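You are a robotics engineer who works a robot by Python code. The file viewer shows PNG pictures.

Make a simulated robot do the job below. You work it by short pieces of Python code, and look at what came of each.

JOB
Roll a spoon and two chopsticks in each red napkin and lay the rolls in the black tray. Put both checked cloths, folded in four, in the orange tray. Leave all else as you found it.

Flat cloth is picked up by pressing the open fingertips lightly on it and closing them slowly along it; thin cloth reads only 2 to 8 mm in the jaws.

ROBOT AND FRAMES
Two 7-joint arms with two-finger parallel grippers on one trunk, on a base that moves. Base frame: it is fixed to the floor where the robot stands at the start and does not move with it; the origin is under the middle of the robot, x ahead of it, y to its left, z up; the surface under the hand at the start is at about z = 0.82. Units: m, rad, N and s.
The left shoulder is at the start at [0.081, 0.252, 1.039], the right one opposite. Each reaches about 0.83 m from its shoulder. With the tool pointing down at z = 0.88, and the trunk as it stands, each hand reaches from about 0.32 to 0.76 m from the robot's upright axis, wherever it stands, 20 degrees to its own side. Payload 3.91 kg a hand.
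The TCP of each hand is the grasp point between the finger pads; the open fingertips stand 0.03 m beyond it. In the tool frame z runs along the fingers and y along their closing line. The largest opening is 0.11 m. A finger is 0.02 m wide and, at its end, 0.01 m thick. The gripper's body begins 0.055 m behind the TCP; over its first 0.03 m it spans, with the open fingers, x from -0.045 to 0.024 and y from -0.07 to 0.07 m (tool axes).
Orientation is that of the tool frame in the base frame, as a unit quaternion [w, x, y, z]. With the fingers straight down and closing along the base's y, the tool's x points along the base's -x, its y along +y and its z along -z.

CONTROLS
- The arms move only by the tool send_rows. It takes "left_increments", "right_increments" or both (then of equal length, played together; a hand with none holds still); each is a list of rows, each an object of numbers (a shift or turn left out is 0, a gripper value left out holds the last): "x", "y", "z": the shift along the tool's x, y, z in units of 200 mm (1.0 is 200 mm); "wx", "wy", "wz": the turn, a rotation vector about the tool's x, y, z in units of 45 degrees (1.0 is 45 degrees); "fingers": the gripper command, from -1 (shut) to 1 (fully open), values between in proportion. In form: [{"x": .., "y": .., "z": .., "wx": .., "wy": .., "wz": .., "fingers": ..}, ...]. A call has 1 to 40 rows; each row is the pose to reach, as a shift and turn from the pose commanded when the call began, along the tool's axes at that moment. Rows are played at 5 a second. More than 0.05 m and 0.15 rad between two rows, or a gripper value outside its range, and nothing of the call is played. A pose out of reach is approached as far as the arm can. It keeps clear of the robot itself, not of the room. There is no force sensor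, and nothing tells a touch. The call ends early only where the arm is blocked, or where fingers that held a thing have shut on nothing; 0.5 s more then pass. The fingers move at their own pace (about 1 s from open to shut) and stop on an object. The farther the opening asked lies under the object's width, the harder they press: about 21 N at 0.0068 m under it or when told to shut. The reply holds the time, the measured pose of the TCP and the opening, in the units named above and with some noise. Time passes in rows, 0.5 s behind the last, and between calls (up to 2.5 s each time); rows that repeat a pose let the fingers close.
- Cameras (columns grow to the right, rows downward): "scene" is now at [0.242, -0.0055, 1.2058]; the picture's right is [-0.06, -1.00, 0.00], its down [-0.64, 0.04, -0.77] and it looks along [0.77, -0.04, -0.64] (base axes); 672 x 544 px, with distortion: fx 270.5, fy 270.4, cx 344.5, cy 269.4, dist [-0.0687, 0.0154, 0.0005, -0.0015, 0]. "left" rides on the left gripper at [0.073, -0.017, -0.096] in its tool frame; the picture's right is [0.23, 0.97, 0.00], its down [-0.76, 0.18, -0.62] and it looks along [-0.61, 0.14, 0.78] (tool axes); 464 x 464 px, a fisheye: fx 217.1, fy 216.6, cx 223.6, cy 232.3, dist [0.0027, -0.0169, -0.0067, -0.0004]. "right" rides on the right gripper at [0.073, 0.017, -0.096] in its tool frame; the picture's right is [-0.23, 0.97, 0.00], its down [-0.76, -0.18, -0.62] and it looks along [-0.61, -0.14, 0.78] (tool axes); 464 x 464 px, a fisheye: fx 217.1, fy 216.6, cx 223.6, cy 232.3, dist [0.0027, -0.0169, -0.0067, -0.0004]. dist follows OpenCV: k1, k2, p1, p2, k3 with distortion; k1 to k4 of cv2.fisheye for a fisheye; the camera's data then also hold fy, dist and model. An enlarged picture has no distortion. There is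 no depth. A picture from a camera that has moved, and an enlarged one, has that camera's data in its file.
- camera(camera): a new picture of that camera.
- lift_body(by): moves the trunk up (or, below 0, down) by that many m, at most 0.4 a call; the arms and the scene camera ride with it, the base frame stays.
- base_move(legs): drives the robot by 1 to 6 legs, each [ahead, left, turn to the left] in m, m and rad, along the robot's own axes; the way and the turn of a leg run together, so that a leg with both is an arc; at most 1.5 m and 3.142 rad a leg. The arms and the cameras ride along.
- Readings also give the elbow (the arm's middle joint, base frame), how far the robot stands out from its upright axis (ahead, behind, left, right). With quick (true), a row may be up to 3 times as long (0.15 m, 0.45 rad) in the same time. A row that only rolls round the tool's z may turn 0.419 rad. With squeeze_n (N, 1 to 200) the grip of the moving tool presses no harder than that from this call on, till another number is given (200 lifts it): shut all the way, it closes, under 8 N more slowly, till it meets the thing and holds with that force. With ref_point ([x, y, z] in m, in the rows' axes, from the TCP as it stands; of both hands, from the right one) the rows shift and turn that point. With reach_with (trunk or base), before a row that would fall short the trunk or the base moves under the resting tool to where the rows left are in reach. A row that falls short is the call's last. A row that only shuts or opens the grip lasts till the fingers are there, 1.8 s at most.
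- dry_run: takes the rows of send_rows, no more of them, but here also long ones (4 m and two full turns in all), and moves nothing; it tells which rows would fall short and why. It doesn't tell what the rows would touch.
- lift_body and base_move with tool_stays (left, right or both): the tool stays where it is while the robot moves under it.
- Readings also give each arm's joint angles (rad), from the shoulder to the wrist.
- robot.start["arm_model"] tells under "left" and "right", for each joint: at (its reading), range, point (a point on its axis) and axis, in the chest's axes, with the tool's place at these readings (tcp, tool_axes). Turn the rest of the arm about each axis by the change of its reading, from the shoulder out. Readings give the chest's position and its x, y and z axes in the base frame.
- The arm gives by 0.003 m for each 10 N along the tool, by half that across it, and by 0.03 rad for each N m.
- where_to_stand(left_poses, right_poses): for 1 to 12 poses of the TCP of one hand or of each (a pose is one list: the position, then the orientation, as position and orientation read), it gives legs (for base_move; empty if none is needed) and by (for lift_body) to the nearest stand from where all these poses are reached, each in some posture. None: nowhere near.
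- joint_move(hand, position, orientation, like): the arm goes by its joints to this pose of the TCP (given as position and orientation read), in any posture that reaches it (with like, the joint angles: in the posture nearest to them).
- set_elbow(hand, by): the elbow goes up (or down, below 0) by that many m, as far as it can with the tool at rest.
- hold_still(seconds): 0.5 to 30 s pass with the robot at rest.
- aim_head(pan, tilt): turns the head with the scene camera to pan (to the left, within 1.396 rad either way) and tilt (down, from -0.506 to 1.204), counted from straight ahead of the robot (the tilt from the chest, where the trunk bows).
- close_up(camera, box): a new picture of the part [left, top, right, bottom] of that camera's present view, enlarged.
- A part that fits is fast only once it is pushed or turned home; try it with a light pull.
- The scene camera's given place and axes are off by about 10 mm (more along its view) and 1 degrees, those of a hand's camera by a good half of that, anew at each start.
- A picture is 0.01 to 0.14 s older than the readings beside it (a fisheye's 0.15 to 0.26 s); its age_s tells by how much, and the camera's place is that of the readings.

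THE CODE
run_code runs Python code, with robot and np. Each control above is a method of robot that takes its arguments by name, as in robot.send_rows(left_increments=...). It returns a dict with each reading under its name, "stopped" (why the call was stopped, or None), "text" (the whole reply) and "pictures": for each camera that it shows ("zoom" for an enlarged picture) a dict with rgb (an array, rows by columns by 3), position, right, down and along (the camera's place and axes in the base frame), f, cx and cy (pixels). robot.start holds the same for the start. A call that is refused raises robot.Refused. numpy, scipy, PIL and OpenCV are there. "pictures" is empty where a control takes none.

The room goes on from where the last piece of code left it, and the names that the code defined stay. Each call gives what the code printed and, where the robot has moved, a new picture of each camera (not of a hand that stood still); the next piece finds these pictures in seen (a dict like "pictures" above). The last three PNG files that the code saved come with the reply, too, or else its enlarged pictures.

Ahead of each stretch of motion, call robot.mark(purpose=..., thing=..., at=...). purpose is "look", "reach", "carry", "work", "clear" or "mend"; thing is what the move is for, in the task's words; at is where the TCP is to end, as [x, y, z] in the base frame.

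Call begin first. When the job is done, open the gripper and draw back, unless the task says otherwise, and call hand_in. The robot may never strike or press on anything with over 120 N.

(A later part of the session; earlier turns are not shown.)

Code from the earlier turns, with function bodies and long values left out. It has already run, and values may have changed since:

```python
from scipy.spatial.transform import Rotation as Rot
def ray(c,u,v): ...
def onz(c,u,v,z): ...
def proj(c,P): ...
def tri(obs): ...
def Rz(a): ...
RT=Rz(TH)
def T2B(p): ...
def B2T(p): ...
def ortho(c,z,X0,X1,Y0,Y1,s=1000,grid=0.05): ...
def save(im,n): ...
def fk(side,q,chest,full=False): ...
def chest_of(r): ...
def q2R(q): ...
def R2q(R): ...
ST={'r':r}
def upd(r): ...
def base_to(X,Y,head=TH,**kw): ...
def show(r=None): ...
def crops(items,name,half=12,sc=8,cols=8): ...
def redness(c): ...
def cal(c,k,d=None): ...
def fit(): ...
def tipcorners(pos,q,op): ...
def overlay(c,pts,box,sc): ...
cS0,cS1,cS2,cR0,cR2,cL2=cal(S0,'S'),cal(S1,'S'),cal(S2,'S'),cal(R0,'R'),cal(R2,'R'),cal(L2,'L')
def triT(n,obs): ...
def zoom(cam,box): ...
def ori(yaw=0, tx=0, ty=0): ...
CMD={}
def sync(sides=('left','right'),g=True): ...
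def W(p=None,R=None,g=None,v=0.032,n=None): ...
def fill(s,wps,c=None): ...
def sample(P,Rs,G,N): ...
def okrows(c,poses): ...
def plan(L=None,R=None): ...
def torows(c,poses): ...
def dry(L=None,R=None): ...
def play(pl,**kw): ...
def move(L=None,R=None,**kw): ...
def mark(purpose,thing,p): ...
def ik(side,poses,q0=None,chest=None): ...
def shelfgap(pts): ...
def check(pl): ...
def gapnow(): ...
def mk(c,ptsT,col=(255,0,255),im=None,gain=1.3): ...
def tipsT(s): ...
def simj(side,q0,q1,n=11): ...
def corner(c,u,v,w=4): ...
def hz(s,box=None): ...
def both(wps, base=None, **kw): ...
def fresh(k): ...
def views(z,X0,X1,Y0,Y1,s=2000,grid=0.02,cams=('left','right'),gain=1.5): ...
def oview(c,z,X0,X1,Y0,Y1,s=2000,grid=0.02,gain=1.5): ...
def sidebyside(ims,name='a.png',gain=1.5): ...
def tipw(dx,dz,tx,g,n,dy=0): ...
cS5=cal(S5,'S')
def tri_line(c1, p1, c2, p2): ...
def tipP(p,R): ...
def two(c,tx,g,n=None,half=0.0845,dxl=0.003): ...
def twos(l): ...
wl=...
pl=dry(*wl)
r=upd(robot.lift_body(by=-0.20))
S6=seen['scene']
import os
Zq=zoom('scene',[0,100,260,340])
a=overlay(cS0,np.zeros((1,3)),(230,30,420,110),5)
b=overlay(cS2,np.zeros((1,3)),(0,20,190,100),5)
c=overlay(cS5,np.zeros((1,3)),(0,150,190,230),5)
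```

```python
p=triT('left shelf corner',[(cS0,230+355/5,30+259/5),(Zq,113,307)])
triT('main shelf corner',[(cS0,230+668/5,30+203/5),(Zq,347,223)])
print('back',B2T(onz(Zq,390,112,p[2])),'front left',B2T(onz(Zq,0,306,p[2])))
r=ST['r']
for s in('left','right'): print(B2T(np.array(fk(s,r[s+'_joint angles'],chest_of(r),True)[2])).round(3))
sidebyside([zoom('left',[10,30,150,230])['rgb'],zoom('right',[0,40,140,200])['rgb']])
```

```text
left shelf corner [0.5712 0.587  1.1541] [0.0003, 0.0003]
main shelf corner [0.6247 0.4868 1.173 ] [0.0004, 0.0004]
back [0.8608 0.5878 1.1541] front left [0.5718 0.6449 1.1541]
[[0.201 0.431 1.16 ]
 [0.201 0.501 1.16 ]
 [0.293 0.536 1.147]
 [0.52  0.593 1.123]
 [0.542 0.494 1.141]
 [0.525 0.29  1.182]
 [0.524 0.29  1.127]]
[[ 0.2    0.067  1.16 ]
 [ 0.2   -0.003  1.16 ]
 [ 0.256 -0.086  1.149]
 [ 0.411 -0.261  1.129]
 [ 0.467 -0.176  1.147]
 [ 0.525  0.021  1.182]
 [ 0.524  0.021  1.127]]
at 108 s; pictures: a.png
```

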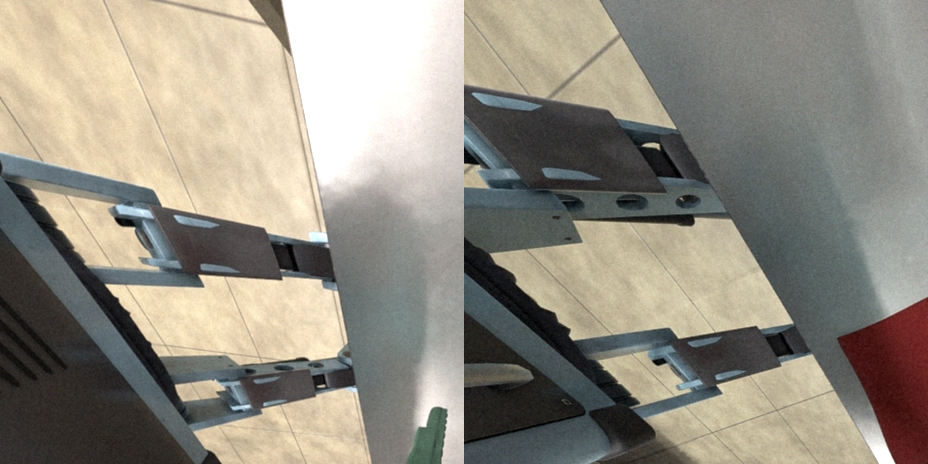

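```python
BOXES=[(np.array([0.618,-0.45,1.158]),np.array([0.95,0.49,1.178])),(np.array([0.636,-0.32,1.17]),np.array([0.95,0.445,1.22])),
       (np.array([0.567,0.582,1.135]),np.array([0.95,1.5,1.22])),(np.array([0.88,-2,0]),np.array([1.2,2,2.5]))]
def shelfgap(pts):
    def dist(p): return min(np.linalg.norm(np.maximum(0,np.maximum(a-p,p-b))) for a,b in BOXES)
    seg=[(pts[2]+pts[3])/2]+[pts[3]+(pts[4]-pts[3])*u for u in(0,.5)]+[pts[4]+(pts[5]-pts[4])*u for u in np.linspace(0,1,6)]
    rad=[.06,.066,.062,.06,.064,.064,.058,.05,.05]
    return min([dist(p)-r for p,r in zip(seg,rad)]+[dist(pts[6])-0.05])
def chest_at(X,Y,z):
    off=np.interp(z,[1.05,1.168,1.256],[0.062,0.038,-0.01]);pit=np.radians(np.interp(z,[1.05,1.168,1.256],[33.6,24.5,9.3]))
    return T2B([X+off,Y,z]),RT@Rot.from_rotvec([0,pit,0]).as_matrix()
def simbody(X,Y,z,ride=True,n=8):
    r=ST['r'];b=B2T([*r['robot x, y, heading'][:2],0]);z0=r['chest position'][2]
    for s in('left','right'):
        q=r[s+'_joint angles'];gp=[]
        for u in np.linspace(0,1,n):
            d=u*np.array([X-b[0],Y-b[1],z-z0]);p=CMD[s]['p']+(d if ride else 0)
            q,e,pts=ik(s,[dict(p=p,R=CMD[s]['R'])],q,chest_at(b[0]+d[0],b[1]+d[1],z0+d[2]))[0];gp.append(shelfgap(pts))
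        print(s,'gaps',np.round(gp,3),'q',q.round(2),'err %.3f'%e,'elbow',pts[3].round(2))
gapnow();simbody(0.13,0.11,1.168,False)
mark("mend","left elbow at the shelf corner",CMD['left']['p'])
r=base_to(0.13,0.11,tool_stays='both');sync();show();gapnow()
simbody(0.13,0.11,1.065,True)
```

```text
shelf gaps [np.float64(-0.017), np.float64(0.043)]
left gaps [-0.017 -0.009  0.001  0.01   0.019  0.03   0.041  0.044] q [ 1.83  0.8  -1.3   2.19  1.58 -1.76 -0.28] err 0.000 elbow [0.44 0.58 1.12]
right gaps [0.043 0.043 0.043 0.043 0.042 0.038 0.035 0.032] q [ 1.86  0.51 -1.35  2.08 -1.58  1.76  0.03] err 0.000 elbow [ 0.49 -0.28  1.12]
t 112.1 base [0.1306 0.1132] head -0.003 chest [0.1694 0.1121 1.1678] trunk [-0.421, 0.093]
left [0.5221 0.2915 0.9907] z [-0.02 -0.   -1.  ] y [ 1.   -0.09 -0.02] open 0.0335 elb [0.438 0.582 1.121] q [1.813, 0.798, -1.285, 2.192, 1.574, -1.77, -0.279]
right [0.5219 0.0217 0.9912] z [-0.03  0.   -1.  ] y [ 1.   -0.05 -0.03] open 0.043 elb [ 0.488 -0.279  1.123] q [1.859, 0.517, -1.347, 2.079, -1.578, 1.763, 0.026]
shelf gaps [np.float64(0.042), np.float64(0.03)]
left gaps [0.042 0.042 0.042 0.045 0.049 0.055 0.063 0.072] q [ 1.91  0.8  -1.23  2.26  1.58 -1.81 -0.22] err 0.000 elbow [0.45 0.58 1.01]
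right gaps [0.031 0.031 0.034 0.039 0.046 0.055 0.062 0.072] q [ 1.95  0.52 -1.3   2.15 -1.58  1.81  0.09] err 0.000 elbow [ 0.51 -0.28  1.01]
at 112 s; pictures: scene
```

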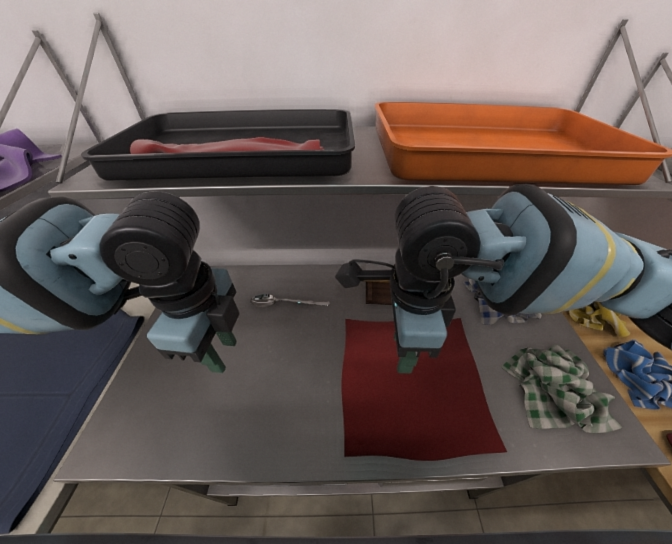

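```python
Zs2=zoom('scene',[235,270,345,330]);S7=seen['scene'];cS7=cal(S7,'S')
print('spoon2',B2T(onz(cS7,251,299,0.832)),B2T(onz(cS7,276,299,0.832)),B2T(onz(cS7,329,304,0.823)))
mark("reach","spoon and two chopsticks",[0.522,0.022,0.887])
r=upd(robot.lift_body(by=-0.104));sync();show();gapnow()
Lw=[W([0.65,0.26,0.882],ori(-96),0.034),W([0.745,0.25,0.878])]
Rw=[W([0.68,0.0,0.884],ori(-93),0.05),W([0.806,-0.008,0.882])]
pl=dry(Lw,Rw);check(pl);save(Zs2['rgb'],'a.png')
```

```text
spoon2 [0.7339 0.3289 0.832 ] [0.7344 0.2688 0.832 ] [0.727  0.1424 0.823 ]
t 114.0 base [0.1306 0.1131] head -0.003 chest [0.1904 0.1123 1.0653] trunk [-0.317, 0.197]
left [0.5217 0.2918 0.8875] z [-0.02 -0.   -1.  ] y [ 1.   -0.09 -0.02] open 0.0335 elb [0.455 0.567 0.957] q [1.702, 0.731, -0.991, 2.265, 1.508, -1.984, -0.23]
right [0.5216 0.022  0.8882] z [-0.02  0.   -1.  ] y [ 1.   -0.05 -0.02] open 0.043 elb [ 0.506 -0.268  0.974] q [1.841, 0.476, -1.176, 2.149, -1.639, 1.922, 0.087]
shelf gaps [np.float64(0.072), np.float64(0.072)]
9 rows: every row is in reach
left ik err 0.0000 shelf gap min 0.035 at row 3 end q [ 1.91  0.35 -1.12  1.28  1.24 -1.85 -0.84] elbow [0.524 0.452 0.993]
right ik err 0.0001 shelf gap min 0.024 at row 8 end q [ 2.05  0.14 -1.24  0.79 -1.86  1.73 -0.91] elbow [ 0.54  -0.159  1.033]
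at 114 s; pictures: scene, right, left, a.png
```

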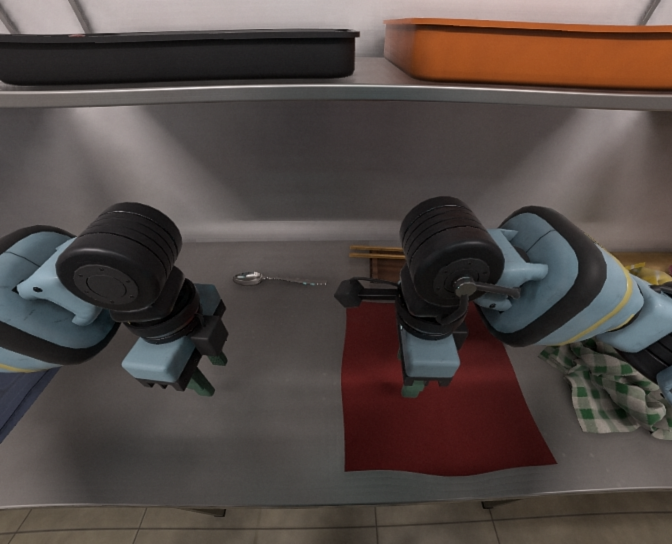

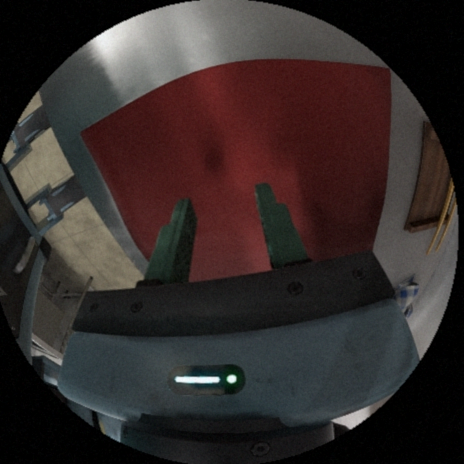

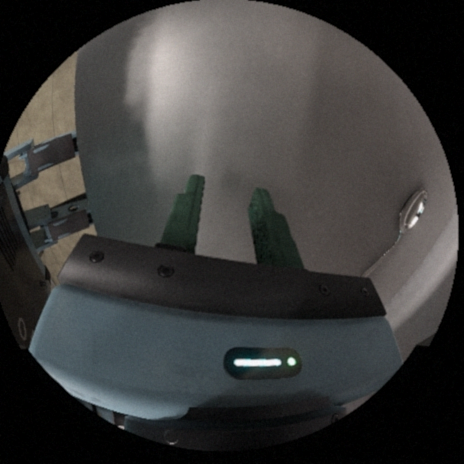

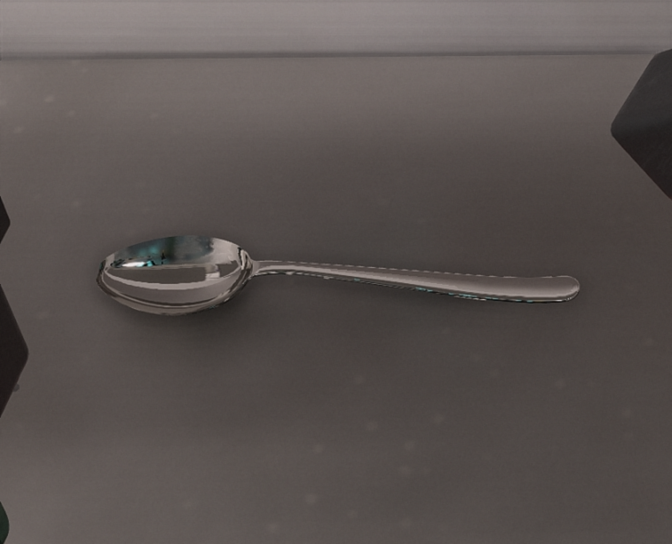

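```python
mark("reach","spoon and two chopsticks",[0.787,-0.006,0.882])
Lw=[W([0.64,0.262,0.883],ori(-94),0.034),W([0.736,0.246,0.876],ori(-93))]
Rw=[W([0.68,0.004,0.885],ori(-93,2),0.07),W([0.787,-0.005,0.881],ori(-93,3),0.086)]
pl=dry(Lw,Rw);check(pl);r=play(pl);show();gapnow()
a=oview(zoom('left',[130,40,330,280]),0.832,0.68,0.80,0.20,0.36,s=3500);b=oview(zoom('right',[130,40,330,280]),0.837,0.72,0.89,-0.06,0.12,s=3500)
sidebyside([a,b],gain=1)
```

```text
9 rows: every row is in reach
left ik err 0.0000 shelf gap min 0.034 at row 3 end q [ 1.89  0.36 -1.12  1.33  1.24 -1.86 -0.75] elbow [0.522 0.455 0.988]
right ik err 0.0000 shelf gap min 0.032 at row 2 end q [ 2.01  0.24 -1.24  1.03 -1.88  1.72 -0.77] elbow [ 0.536 -0.19   1.021]
left err mm [0.3 0.3 0. ] rad 0.007 open 0.0335
right err mm [-0.2 -0.8 -1.5] rad 0.004 open 0.086
t 116.3 base [0.1306 0.1131] head -0.003 chest [0.1905 0.1122 1.0652] trunk [-0.317, 0.197]
left [0.7363 0.2463 0.876 ] z [-0.   -0.01 -1.  ] y [ 1.   -0.05 -0.  ] open 0.0335 elb [0.525 0.467 1.023] q [2.019, 0.401, -1.332, 1.325, 1.417, -1.724, -0.719]
right [ 0.7868 -0.0058  0.8795] z [ 0.05  0.   -1.  ] y [ 1.   -0.05  0.05] open 0.086 elb [ 0.536 -0.197  1.043] q [2.094, 0.258, -1.421, 1.035, -1.714, 1.63, -0.756]
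shelf gaps [np.float64(0.042), np.float64(0.037)]
at 116 s; pictures: scene, right, left, a.png
```

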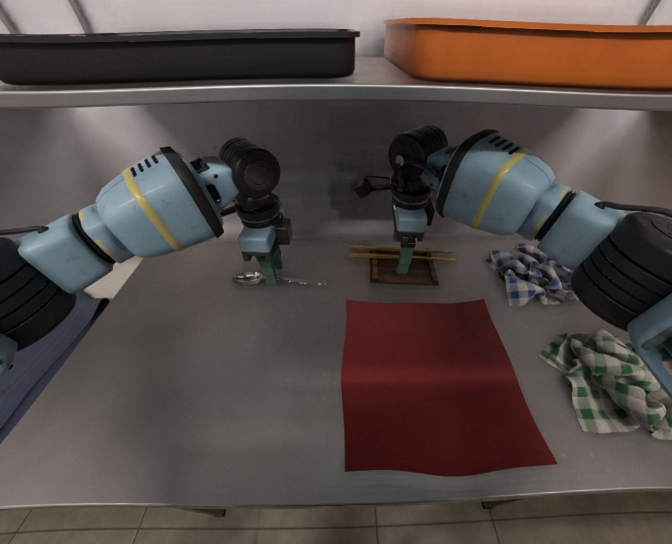

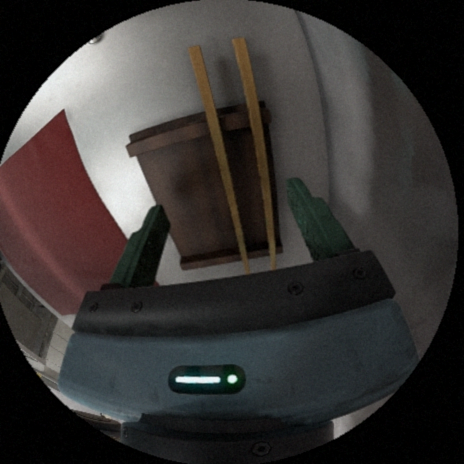

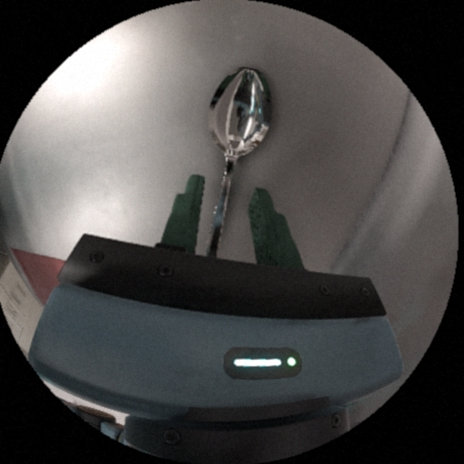

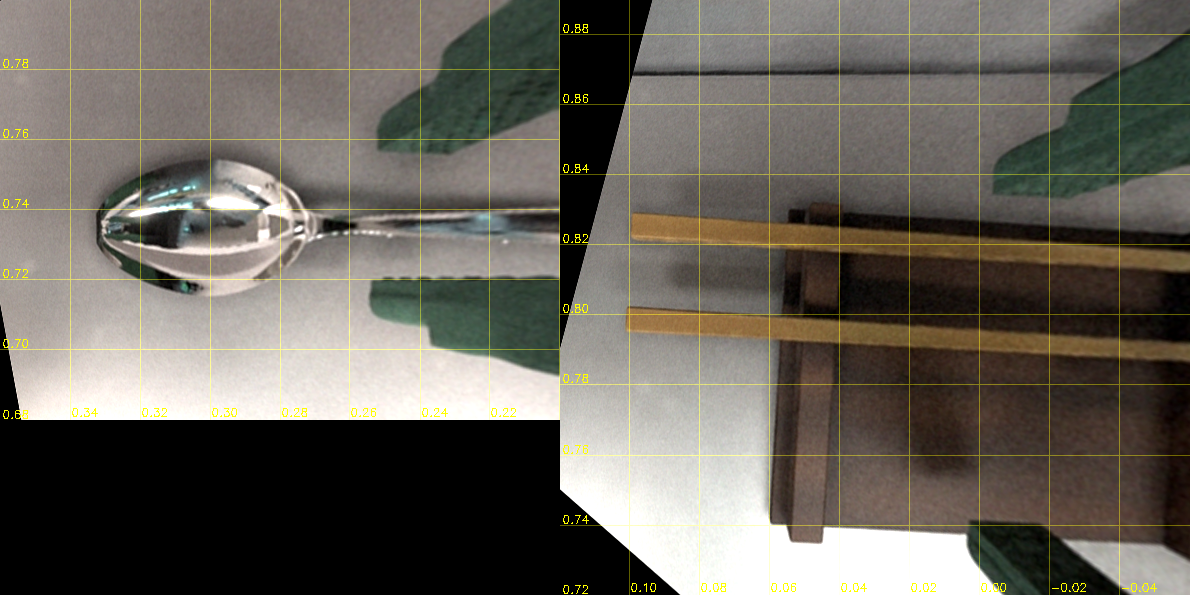

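```python
mark("reach","spoon and two chopsticks",[0.787,-0.006,0.861])
Lw=[W([0.736,0.246,0.864],ori(-89),0.028,n=2),W([0.736,0.246,0.8565],None,0.026,n=2),W(g=0.006,n=6),W(g=0.0,n=2)]
Rw=[W([0.787,-0.005,0.870],None,0.084,n=2),W([0.787,-0.005,0.8615],None,0.080,n=2),W([0.787,-0.005,0.8605],ori(-93,1),0.012,n=6),W(g=0.0,n=2)]
r=move(Lw,Rw);show()
sidebyside([hz('left',[130,40,330,280])['rgb'],hz('right',[130,40,330,280])['rgb']])
```

```text
left err mm [ 0.6  0.2 -0.8] rad 0.004 open 0.0058
right err mm [ 0.7 -0.6 -1.2] rad 0.007 open 0.0103
t 128.4 base [0.1307 0.1131] head -0.003 chest [0.1909 0.1123 1.0645] trunk [-0.317, 0.197]
left [0.7366 0.2462 0.8557] z [-0. -0. -1.] y [ 1.    0.02 -0.  ] open 0.0058 elb [0.523 0.469 1.016] q [2.004, 0.405, -1.365, 1.325, 1.414, -1.682, -0.653]
right [ 0.7877 -0.0056  0.8593] z [ 0.01 -0.   -1.  ] y [ 1.   -0.05  0.01] open 0.0103 elb [ 0.538 -0.189  1.034] q [2.07, 0.234, -1.429, 0.977, -1.707, 1.625, -0.789]
at 129 s; pictures: scene, right, left, a.png
```

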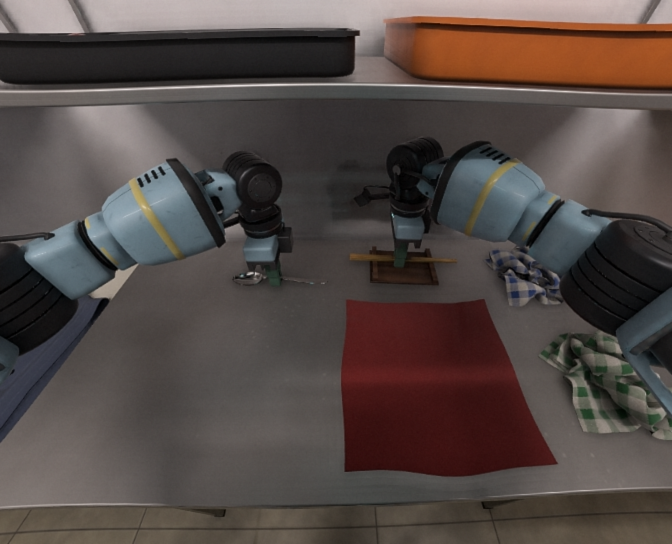

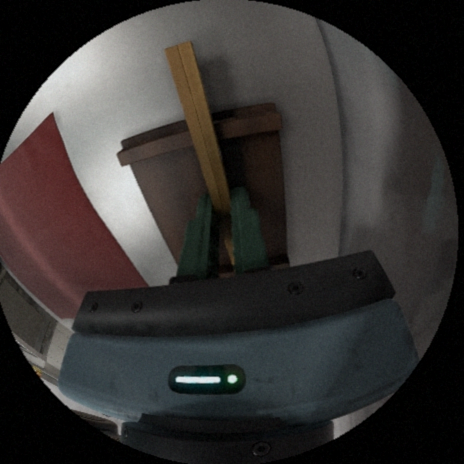

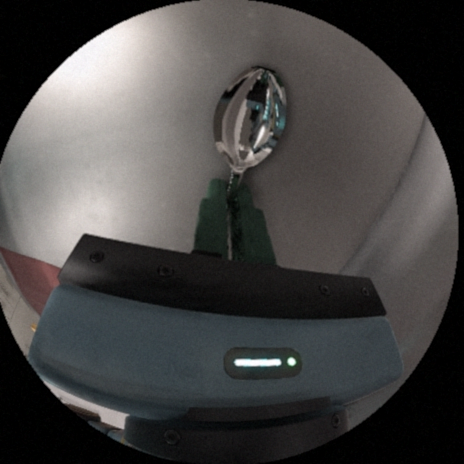

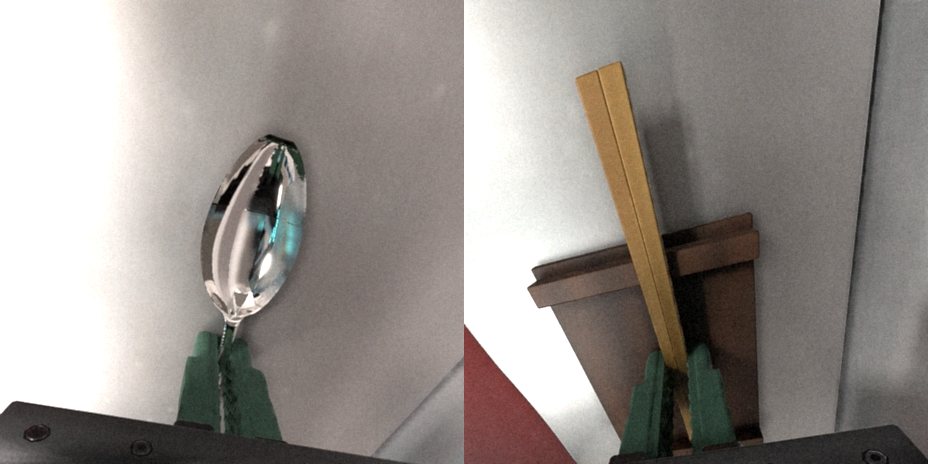

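```python
mark("carry","spoon and two chopsticks",[0.491,-0.015,0.856])
Lw=[W([0.733,0.248,0.878],n=3),W([0.63,0.29,0.884],ori(-89)),W([0.565,0.32,0.893],ori(-89))]
Rw=[W([0.783,-0.004,0.880],n=3),W([0.66,0.05,0.882],ori(-91)),W([0.563,0.095,0.876],ori(-90))]
pl=dry(Lw,Rw);check(pl);r=play(pl)
r=base_to(0.058,0.0);sync();show()
cR=fresh('right');cS=fresh('scene')
save(np.vstack([oview(cR,0.822,0.38,0.72,-0.2,0.14,s=1500),oview(cS,0.822,0.38,0.72,-0.2,0.14,s=1500)]),'a.png')
```

```text
12 rows: every row is in reach
left ik err 0.0002 shelf gap min 0.032 at row 8 end q [ 1.97  0.86 -1.27  2.14  1.57 -1.77 -0.29] elbow [0.445 0.598 1.022]
right ik err 0.0001 shelf gap min 0.036 at row 7 end q [ 2.03  0.3  -1.41  1.88 -1.64  1.72 -0.  ] elbow [ 0.533 -0.209  1.021]
left err mm [ 0.1 -0.2 -1. ] rad 0.002 open 0.0058
right err mm [ 0.8  0.  -1.1] rad 0.007 open 0.0103
t 133.6 base [0.0553 0.0017] head 0.003 chest [0.1182 0.0004 1.0656] trunk [-0.317, 0.197]
left [0.4918 0.2094 0.8923] z [-0.  0. -1.] y [ 1.    0.02 -0.  ] open 0.0058 elb [0.371 0.487 1.019] q [1.951, 0.859, -1.257, 2.138, 1.557, -1.78, -0.293]
right [ 0.491  -0.0155  0.8749] z [-0.  0. -1.] y [ 1.  0. -0.] open 0.0103 elb [ 0.461 -0.32   1.019] q [2.018, 0.297, -1.407, 1.881, -1.646, 1.724, -0.002]
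at 134 s; pictures: scene, right, left, a.png
```

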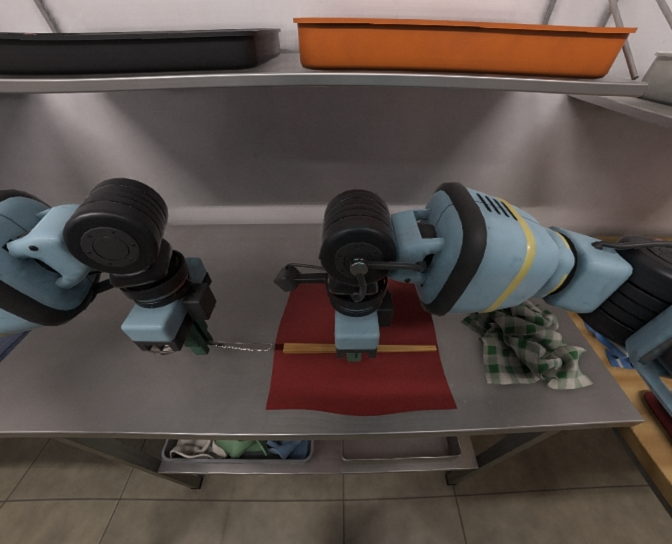

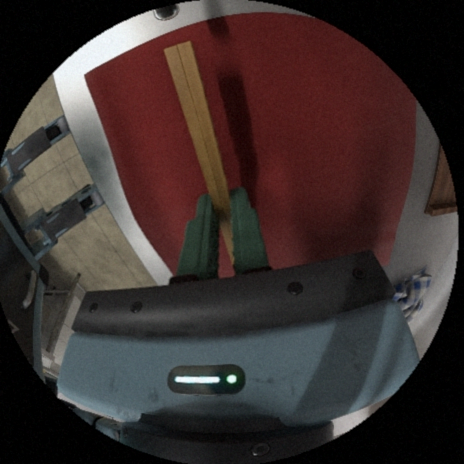

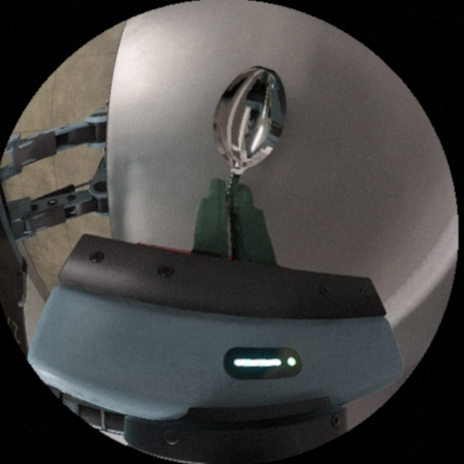

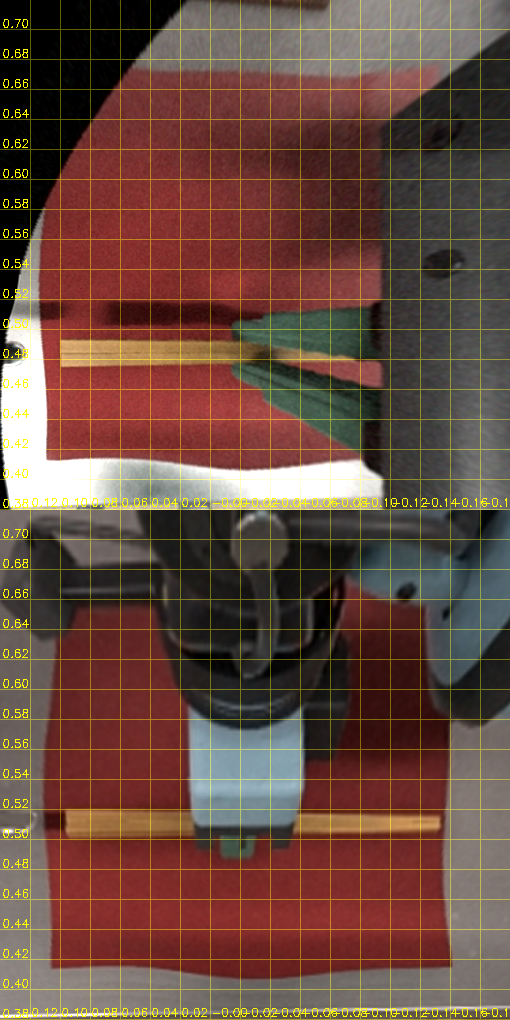

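```python
mark("carry","two chopsticks",[0.488,-0.0145,0.8535])
r=move(None,[W([0.488,-0.0145,0.860],ori(-90),n=2),W([0.488,-0.0145,0.8535],n=2),W(g=0.026,n=3),W([0.488,-0.02,0.882],n=3),W([0.445,-0.185,0.903],None,0.03)])
mark("carry","spoon",[0.49,-0.016,0.874])
pl=dry([W([0.491,0.02,0.888],ori(-89)),W([0.490,-0.016,0.874],n=3)]);check(pl);r=play(pl);show()
cL=fresh('left');print('stick end',B2T(onz(cL,271,39,0.831)))
sidebyside([oview(cL,0.831,0.40,0.56,-0.04,0.14,s=3000),zoom('scene',[240,290,470,430])['rgb']],gain=1)
```

```text
right err mm [-0.1  0.   0. ] rad 0.005 open 0.0293
9 rows: every row is in reach
left ik err 0.0001 shelf gap min 0.097 at row 0 end q [ 1.99  0.19 -1.38  1.8   1.46 -1.76  0.03] elbow [0.464 0.287 1.009]
left err mm [0.2 0.5 0.1] rad 0.003 open 0.0058
t 140.0 base [0.0551 0.0014] head 0.003 chest [0.1182 0.0006 1.0662] trunk [-0.317, 0.197]
left [ 0.4902 -0.0155  0.8741] z [-0. -0. -1.] y [ 1.    0.01 -0.  ] open 0.0058 elb [0.464 0.289 1.02 ] q [2.021, 0.195, -1.417, 1.799, 1.485, -1.721, 0.028]
right [ 0.445  -0.1847  0.9031] z [ 0. -0. -1.] y [1. 0. 0.] open 0.0293 elb [ 0.378 -0.48   1.036] q [2.03, 0.843, -1.312, 2.293, -1.511, 1.754, -0.124]
stick end [0.4898 0.094  0.831 ]
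at 140 s; pictures: scene, right, left, a.png
```

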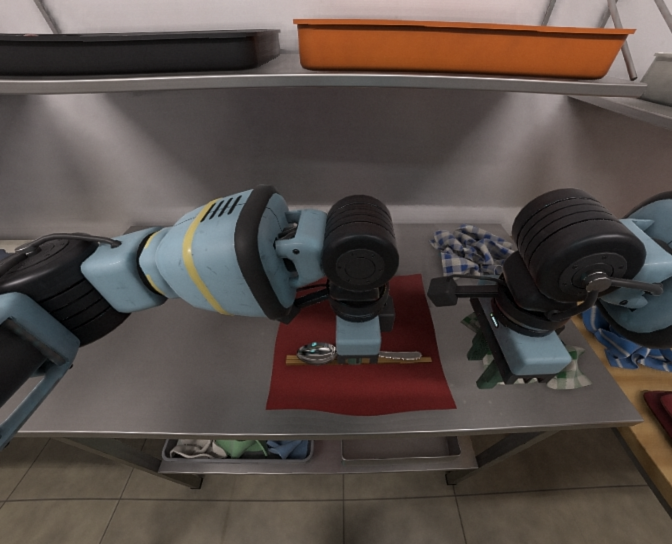

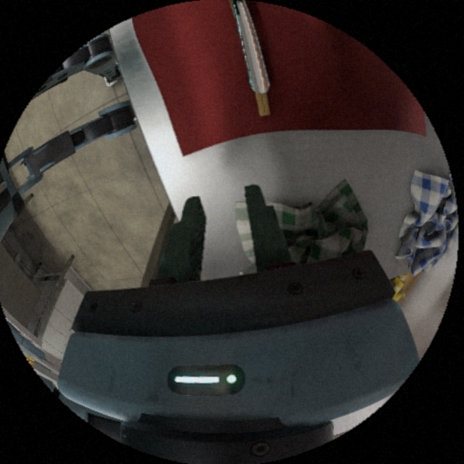

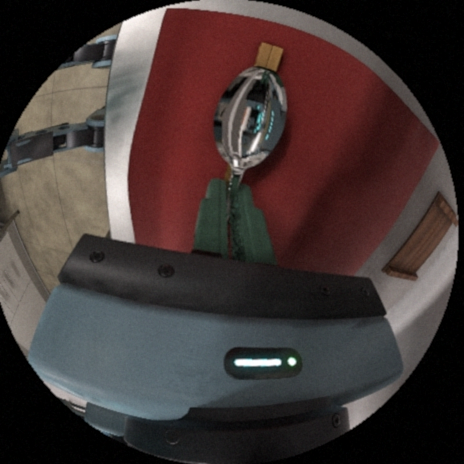

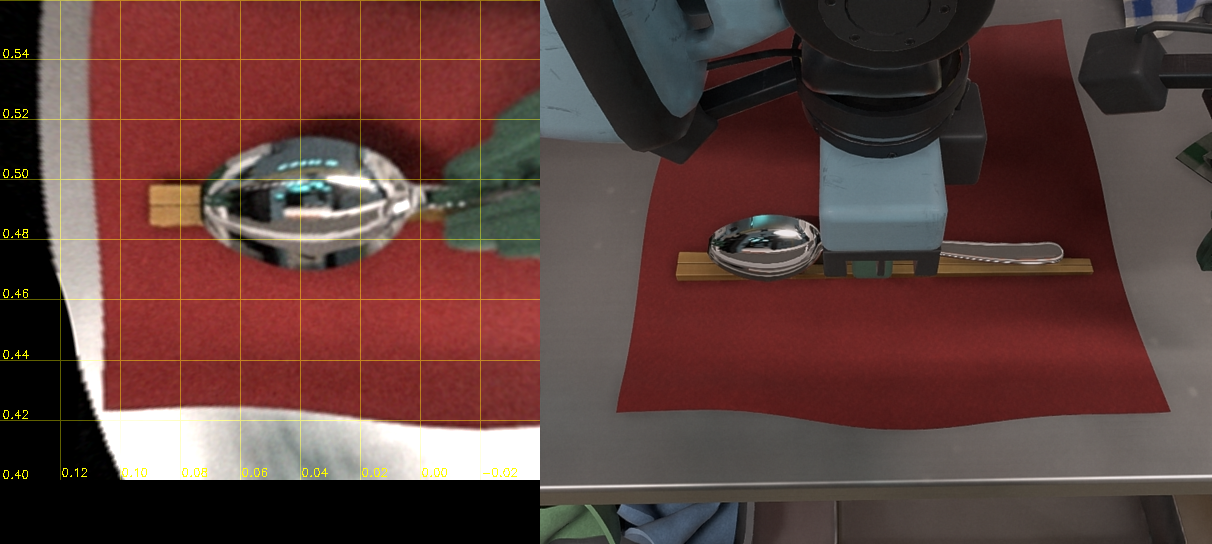

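```python
mark("carry","spoon",[0.4905,-0.016,0.864])
r=move([W([0.4905,-0.016,0.864],n=2),W(g=0.004,n=1),W(g=0.022,n=3)])
mark("reach","red napkin",[0.442,0.066,0.868])
pl=dry([W([0.4905,-0.012,0.888],n=3),W([0.446,0.06,0.886],ori(-90),0.028,n=4),W([0.442,0.066,0.868],n=3)],
       [W([0.443,-0.18,0.90],n=3),W([0.436,-0.122,0.885],None,0.028,n=4),W([0.435,-0.112,0.867],n=3)]);check(pl);r=play(pl);show()
sidebyside([oview(fresh('left'),0.824,0.39,0.53,0.02,0.14,s=4000),oview(fresh('right'),0.8225,0.39,0.53,-0.18,0.0,s=4000)],gain=1)
```

```text
left err mm [ 0.5 -0.1  0.1] rad 0.003 open 0.022
10 rows: every row is in reach
left ik err 0.0001 shelf gap min 0.098 at row 2 end q [ 1.98  0.45 -1.4   2.14  1.5  -1.73  0.1 ] elbow [0.444 0.371 1.01 ]
right ik err 0.0002 shelf gap min 0.135 at row 0 end q [ 1.98  0.61 -1.4   2.25 -1.62  1.71  0.06] elbow [ 0.423 -0.417  1.015]
left err mm [-0.2 -0.2 -0.2] rad 0.004 open 0.0281
right err mm [ 0.1  0.4 -0.2] rad 0.005 open 0.0293
t 144.0 base [0.0551 0.0014] head 0.003 chest [0.1184 0.0003 1.0656] trunk [-0.317, 0.197]
left [0.4418 0.0658 0.8678] z [-0. -0. -1.] y [ 1.  0. -0.] open 0.0281 elb [0.444 0.371 1.013] q [1.991, 0.45, -1.408, 2.145, 1.508, -1.723, 0.11]
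right [ 0.4351 -0.1116  0.8668] z [-0. -0. -1.] y [ 1.  0. -0.] open 0.0293 elb [ 0.423 -0.417  1.016] q [1.993, 0.609, -1.407, 2.248, -1.614, 1.71, 0.058]
at 144 s; pictures: scene, right, left, a.png
```

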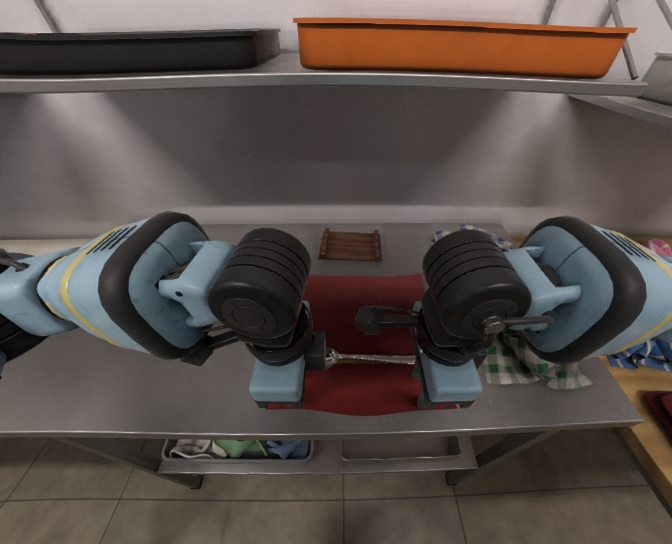

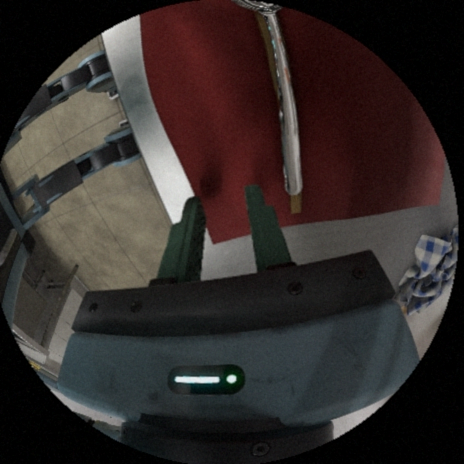

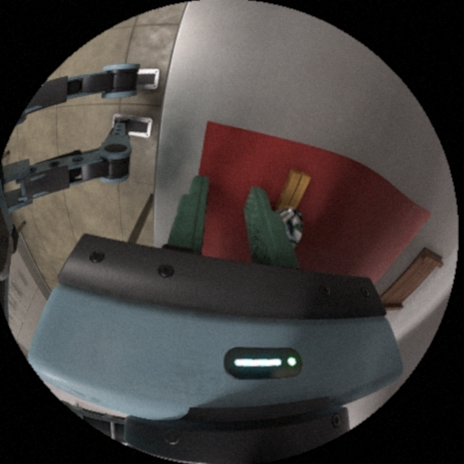

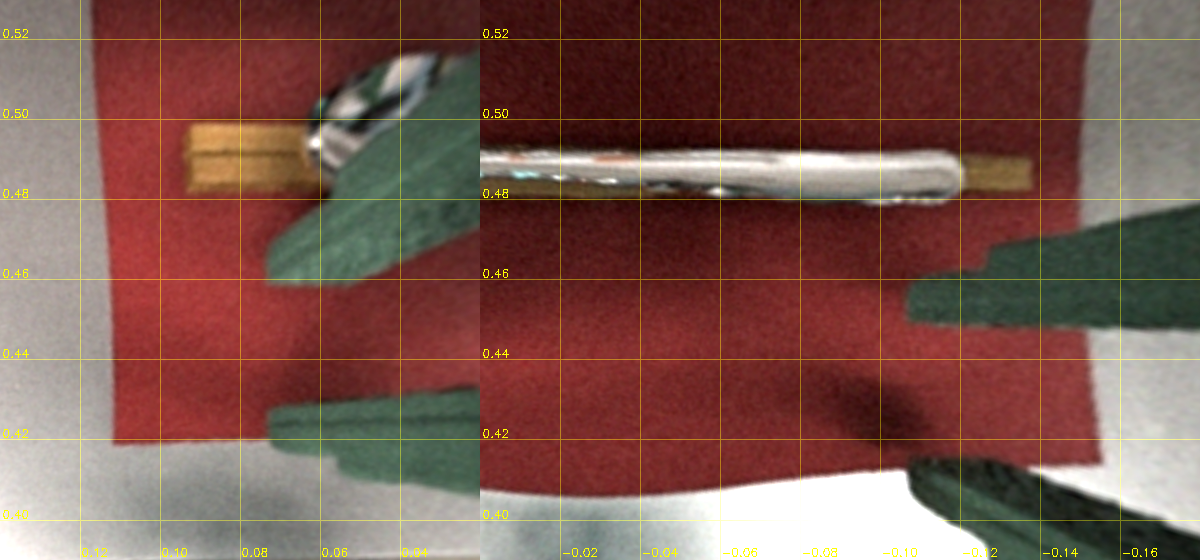

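```python
def held(lo=0.0009):
    o=[ST['r'][s+'_opening'] for s in('left','right')];print('openings',o);return min(o)>lo
B0={'left':np.array([0.440,0.067,0.854]),'right':np.array([0.433,-0.111,0.8525])}
mark("reach","red napkin",B0['left'])
r=move(*both([(0,0,0.005,None,0.028,2),(0,0,-0.002,None,0.028,2),(0.010,0,-0.0017,None,0.0,6),(0.010,0,-0.0017,None,0.0,1)],B0))
if held():
    B0={s:B0[s]+[0.010,0,0] for s in B0}
    mark("work","red napkin",B0['left']+[0.098,0,0.01])
    r=move(*both([(0.006,0,0.018,None,0,2),(0.03,0,0.034,None,0,3),(0.07,0,0.033,None,0,3),(0.094,0,0.018,None,0,2),(0.098,0,0.010,None,0,2)],B0))
show()
sidebyside([hz('left',[110,90,330,260])['rgb'],hz('right',[100,60,320,270])['rgb'],zoom('scene',[250,270,470,410])['rgb']])
```

```text
left err mm [-0.6 -0.2  1.6] rad 0.004 open 0.0018
right err mm [-0.5  0.2  2. ] rad 0.006 open 0.0068
openings [0.0018, 0.0068]
left err mm [ 0.3 -0.2  1.4] rad 0.005 open 0.0018
right err mm [-0.1  0.3  0.6] rad 0.005 open 0.0068
t 150.2 base [0.0551 0.0014] head 0.003 chest [0.1181 0.0004 1.0648] trunk [-0.317, 0.197]
left [0.5483 0.0668 0.8654] z [ 0. -0. -1.] y [ 1. -0.  0.] open 0.0018 elb [0.45  0.358 1.018] q [2.014, 0.407, -1.41, 1.766, 1.477, -1.696, -0.229]
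right [ 0.5409 -0.1107  0.8631] z [ 0. -0. -1.] y [1. 0. 0.] open 0.0068 elb [ 0.434 -0.398  1.02 ] q [2.014, 0.545, -1.417, 1.869, -1.653, 1.689, -0.26]
at 150 s; pictures: scene, right, left, a.png
```

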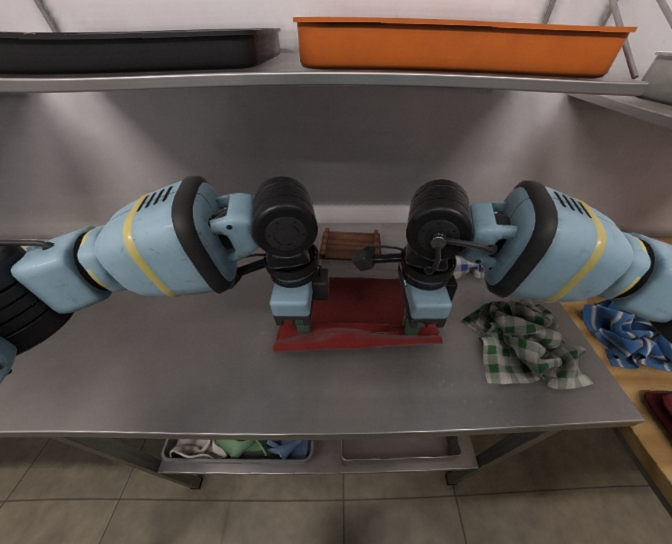

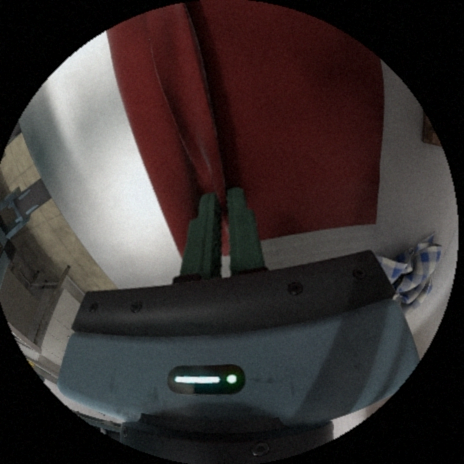

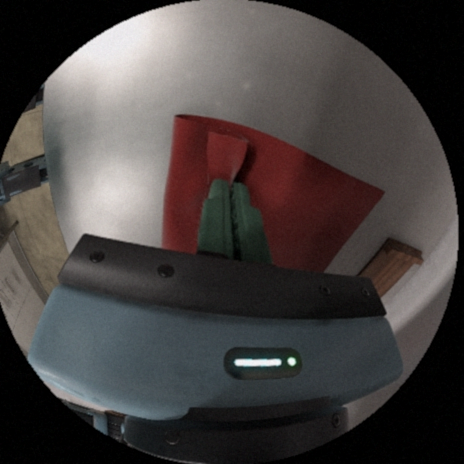

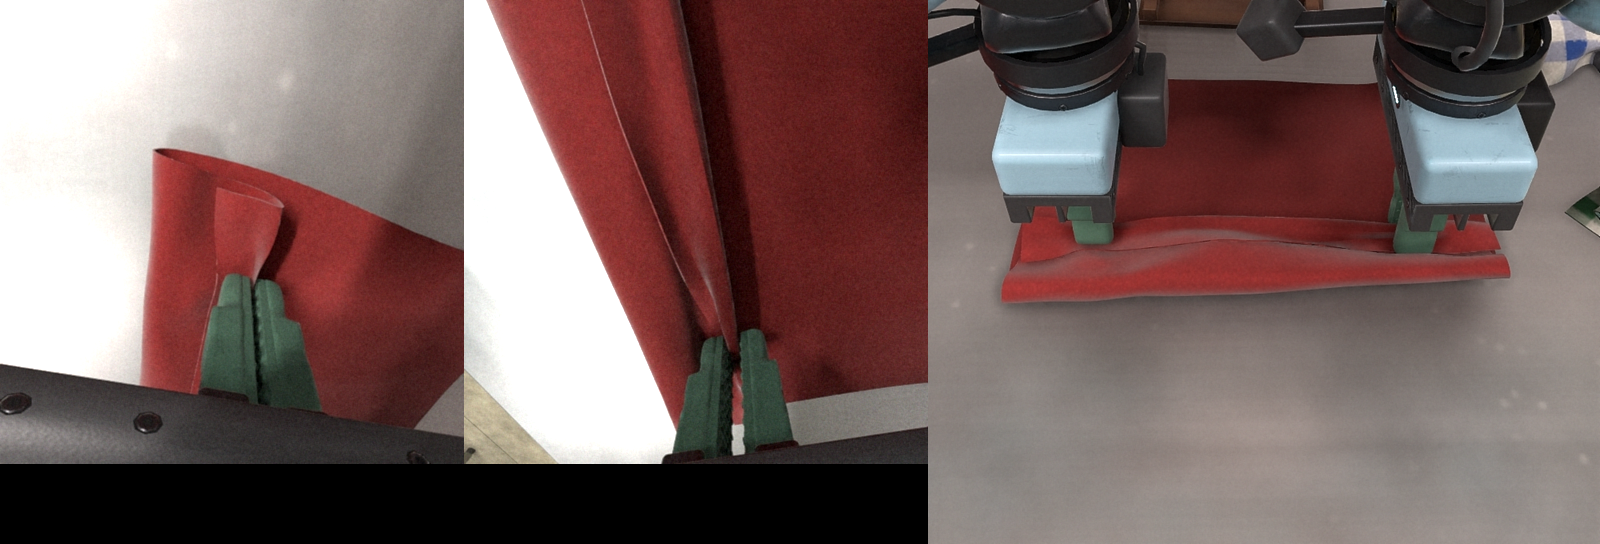

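```python
cL=cal(seen['left'],'L');cR=cal(seen['right'],'R')
print('far corners',B2T(onz(cL,384,191,0.824)),B2T(onz(cR,376,222,0.8225)))
mark("reach","red napkin",B0['left']+[0.205,0,0.018])
pl=dry(*both([(0.101,0,0.011,None,0.026,3),(0.115,0,0.034,None,0.028,3),(0.18,0,0.034,None,0.028,3),(0.205,0,0.018,None,0.028,3)],B0));check(pl);r=play(pl);show();gapnow()
save(np.vstack([np.hstack([oview(fresh('left'),0.825,0.47,0.71,0.0,0.14,s=2400),oview(fresh('right'),0.823,0.47,0.71,-0.18,0.0,s=2400)]),oview(zoom('scene',[250,250,470,390]),0.823,0.47,0.71,-0.18,0.14,s=2400)]),'a.png')
```

```text
far corners [0.6785 0.1055 0.824 ] [ 0.673  -0.16    0.8225]
12 rows: every row is in reach
left ik err 0.0001 shelf gap min 0.030 at row 8 end q [ 2.06  0.25 -1.42  1.26  1.46 -1.68 -0.58] elbow [0.463 0.307 1.033]
right ik err 0.0001 shelf gap min 0.031 at row 8 end q [ 2.06  0.39 -1.42  1.38 -1.67  1.67 -0.58] elbow [ 0.454 -0.35   1.032]
left err mm [ 0.2  0.  -0.3] rad 0.002 open 0.0284
right err mm [0.1 0.1 0.3] rad 0.005 open 0.029
t 153.9 base [0.0551 0.0014] head 0.003 chest [0.1183 0.0006 1.0653] trunk [-0.317, 0.197]
left [0.6552 0.067  0.8717] z [ 0.  0. -1.] y [ 1. -0.  0.] open 0.0284 elb [0.463 0.307 1.033] q [2.065, 0.251, -1.419, 1.26, 1.457, -1.674, -0.576]
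right [ 0.6481 -0.1109  0.8708] z [ 0. -0. -1.] y [1. 0. 0.] open 0.029 elb [ 0.454 -0.349  1.031] q [2.054, 0.387, -1.414, 1.386, -1.679, 1.679, -0.585]
shelf gaps [np.float64(0.046), np.float64(0.047)]
at 154 s; pictures: scene, right, left, a.png
```

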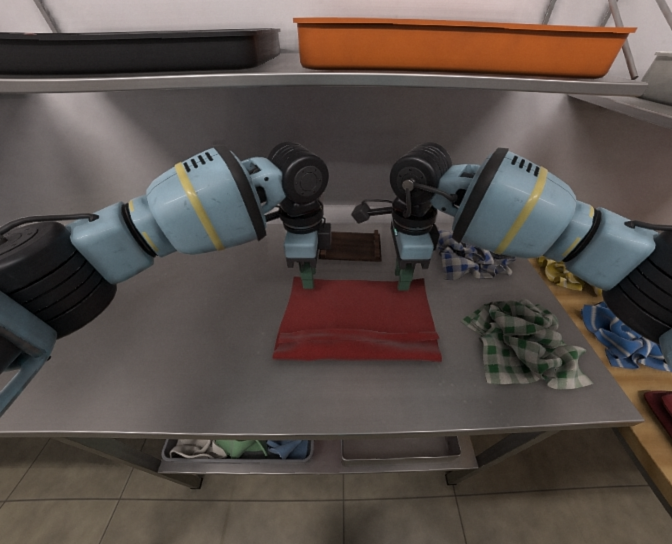

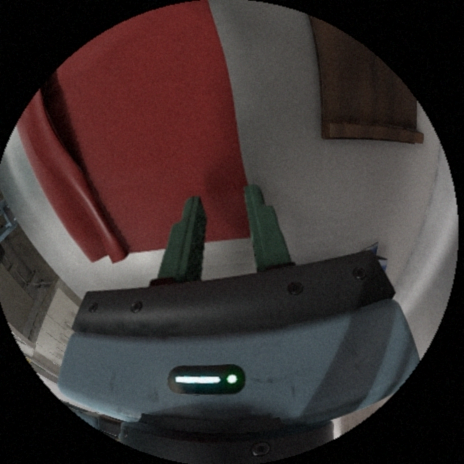

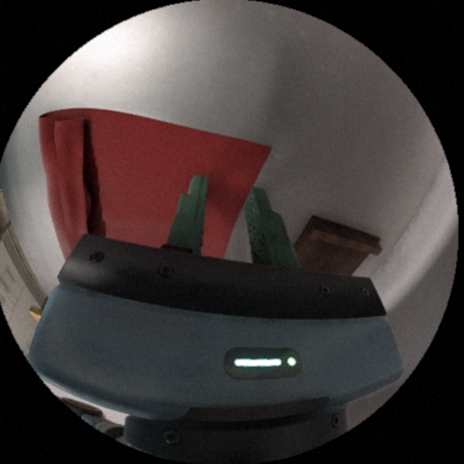

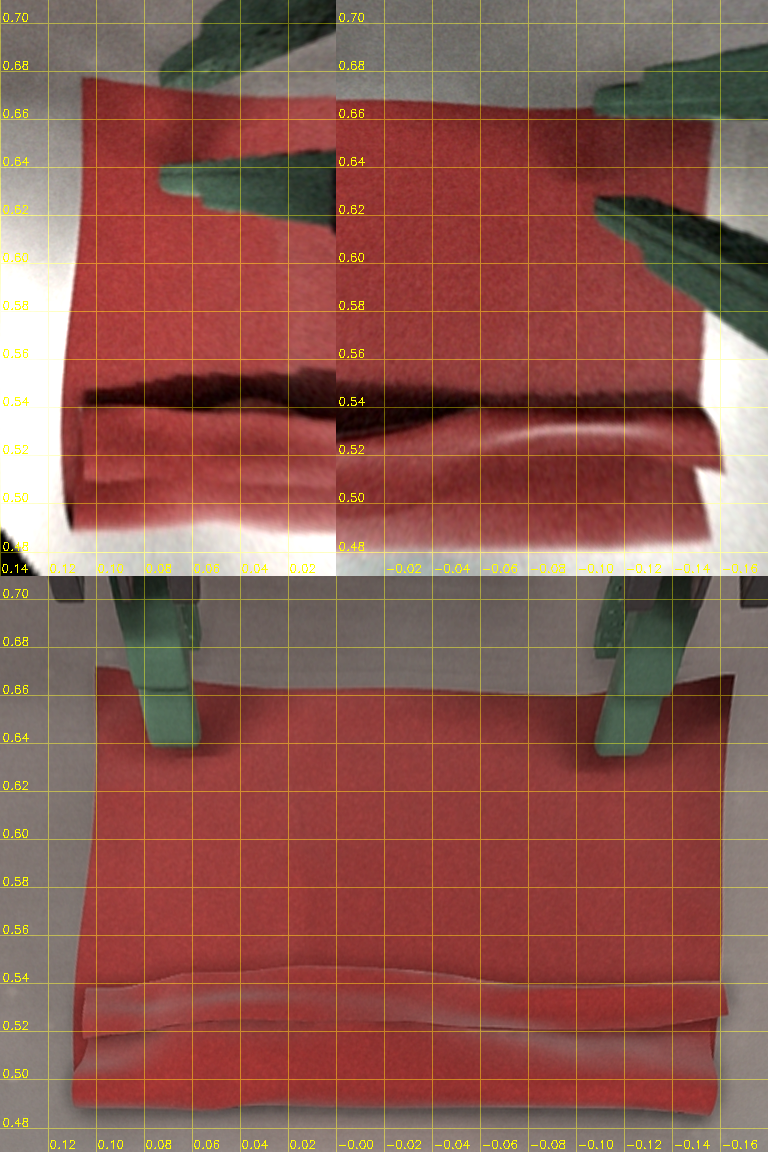

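```python
B1={'left':np.array([0.651,0.065,0.855]),'right':np.array([0.644,-0.113,0.8525])}
mark("reach","red napkin",B1['left'])
r=move(*both([(0,0,0.005,None,0.028,2),(0,0,-0.002,None,0.028,2),(-0.008,0,-0.0018,None,0.0,6),(-0.008,0,-0.0018,None,0.0,1)],B1))
if held():
    B1={'left':np.array([0.643,0.065,0.8545]),'right':np.array([0.636,-0.113,0.8525])}
    mark("work","red napkin",B1['left']+[-0.184,0,0.004])
    r=move(*both([(-0.012,0,0.018,None,0,2),(-0.06,0,0.036,None,0,3),(-0.13,0,0.04,None,0,4),(-0.168,0,0.024,None,0,3),(-0.184,0,0.004,None,0,3)],B1))
show()
a=oview(zoom('left',[150,80,370,290]),0.83,0.42,0.58,0.0,0.14,s=2500);b=oview(zoom('right',[150,60,370,280]),0.83,0.42,0.58,-0.18,0.0,s=2500);c=oview(zoom('scene',[250,280,470,420]),0.83,0.42,0.58,-0.18,0.14,s=2500)
save(np.vstack([np.hstack([a,b]),c]),'a.png')
```

```text
left err mm [ 0.7 -0.5  2.6] rad 0.003 open 0.0016
right err mm [0.4 0.4 2.6] rad 0.005 open 0.0018
openings [0.0016, 0.0018]
left err mm [-0.4  0.5  0.3] rad 0.003 open 0.0016
right err mm [ 0.2  0.4 -0.4] rad 0.006 open 0.0018
t 160.3 base [0.0551 0.0014] head 0.003 chest [0.1182 0.0005 1.0658] trunk [-0.317, 0.197]
left [0.4586 0.0655 0.8588] z [ 0. -0. -1.] y [ 1. -0.  0.] open 0.0016 elb [0.443 0.372 1.009] q [1.981, 0.452, -1.424, 2.091, 1.48, -1.705, 0.049]
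right [ 0.4522 -0.1126  0.8561] z [-0. -0. -1.] y [ 1.  0. -0.] open 0.0018 elb [ 0.423 -0.416  1.011] q [1.974, 0.609, -1.422, 2.19, -1.648, 1.698, -0.003]
at 160 s; pictures: scene, right, left, a.png
```

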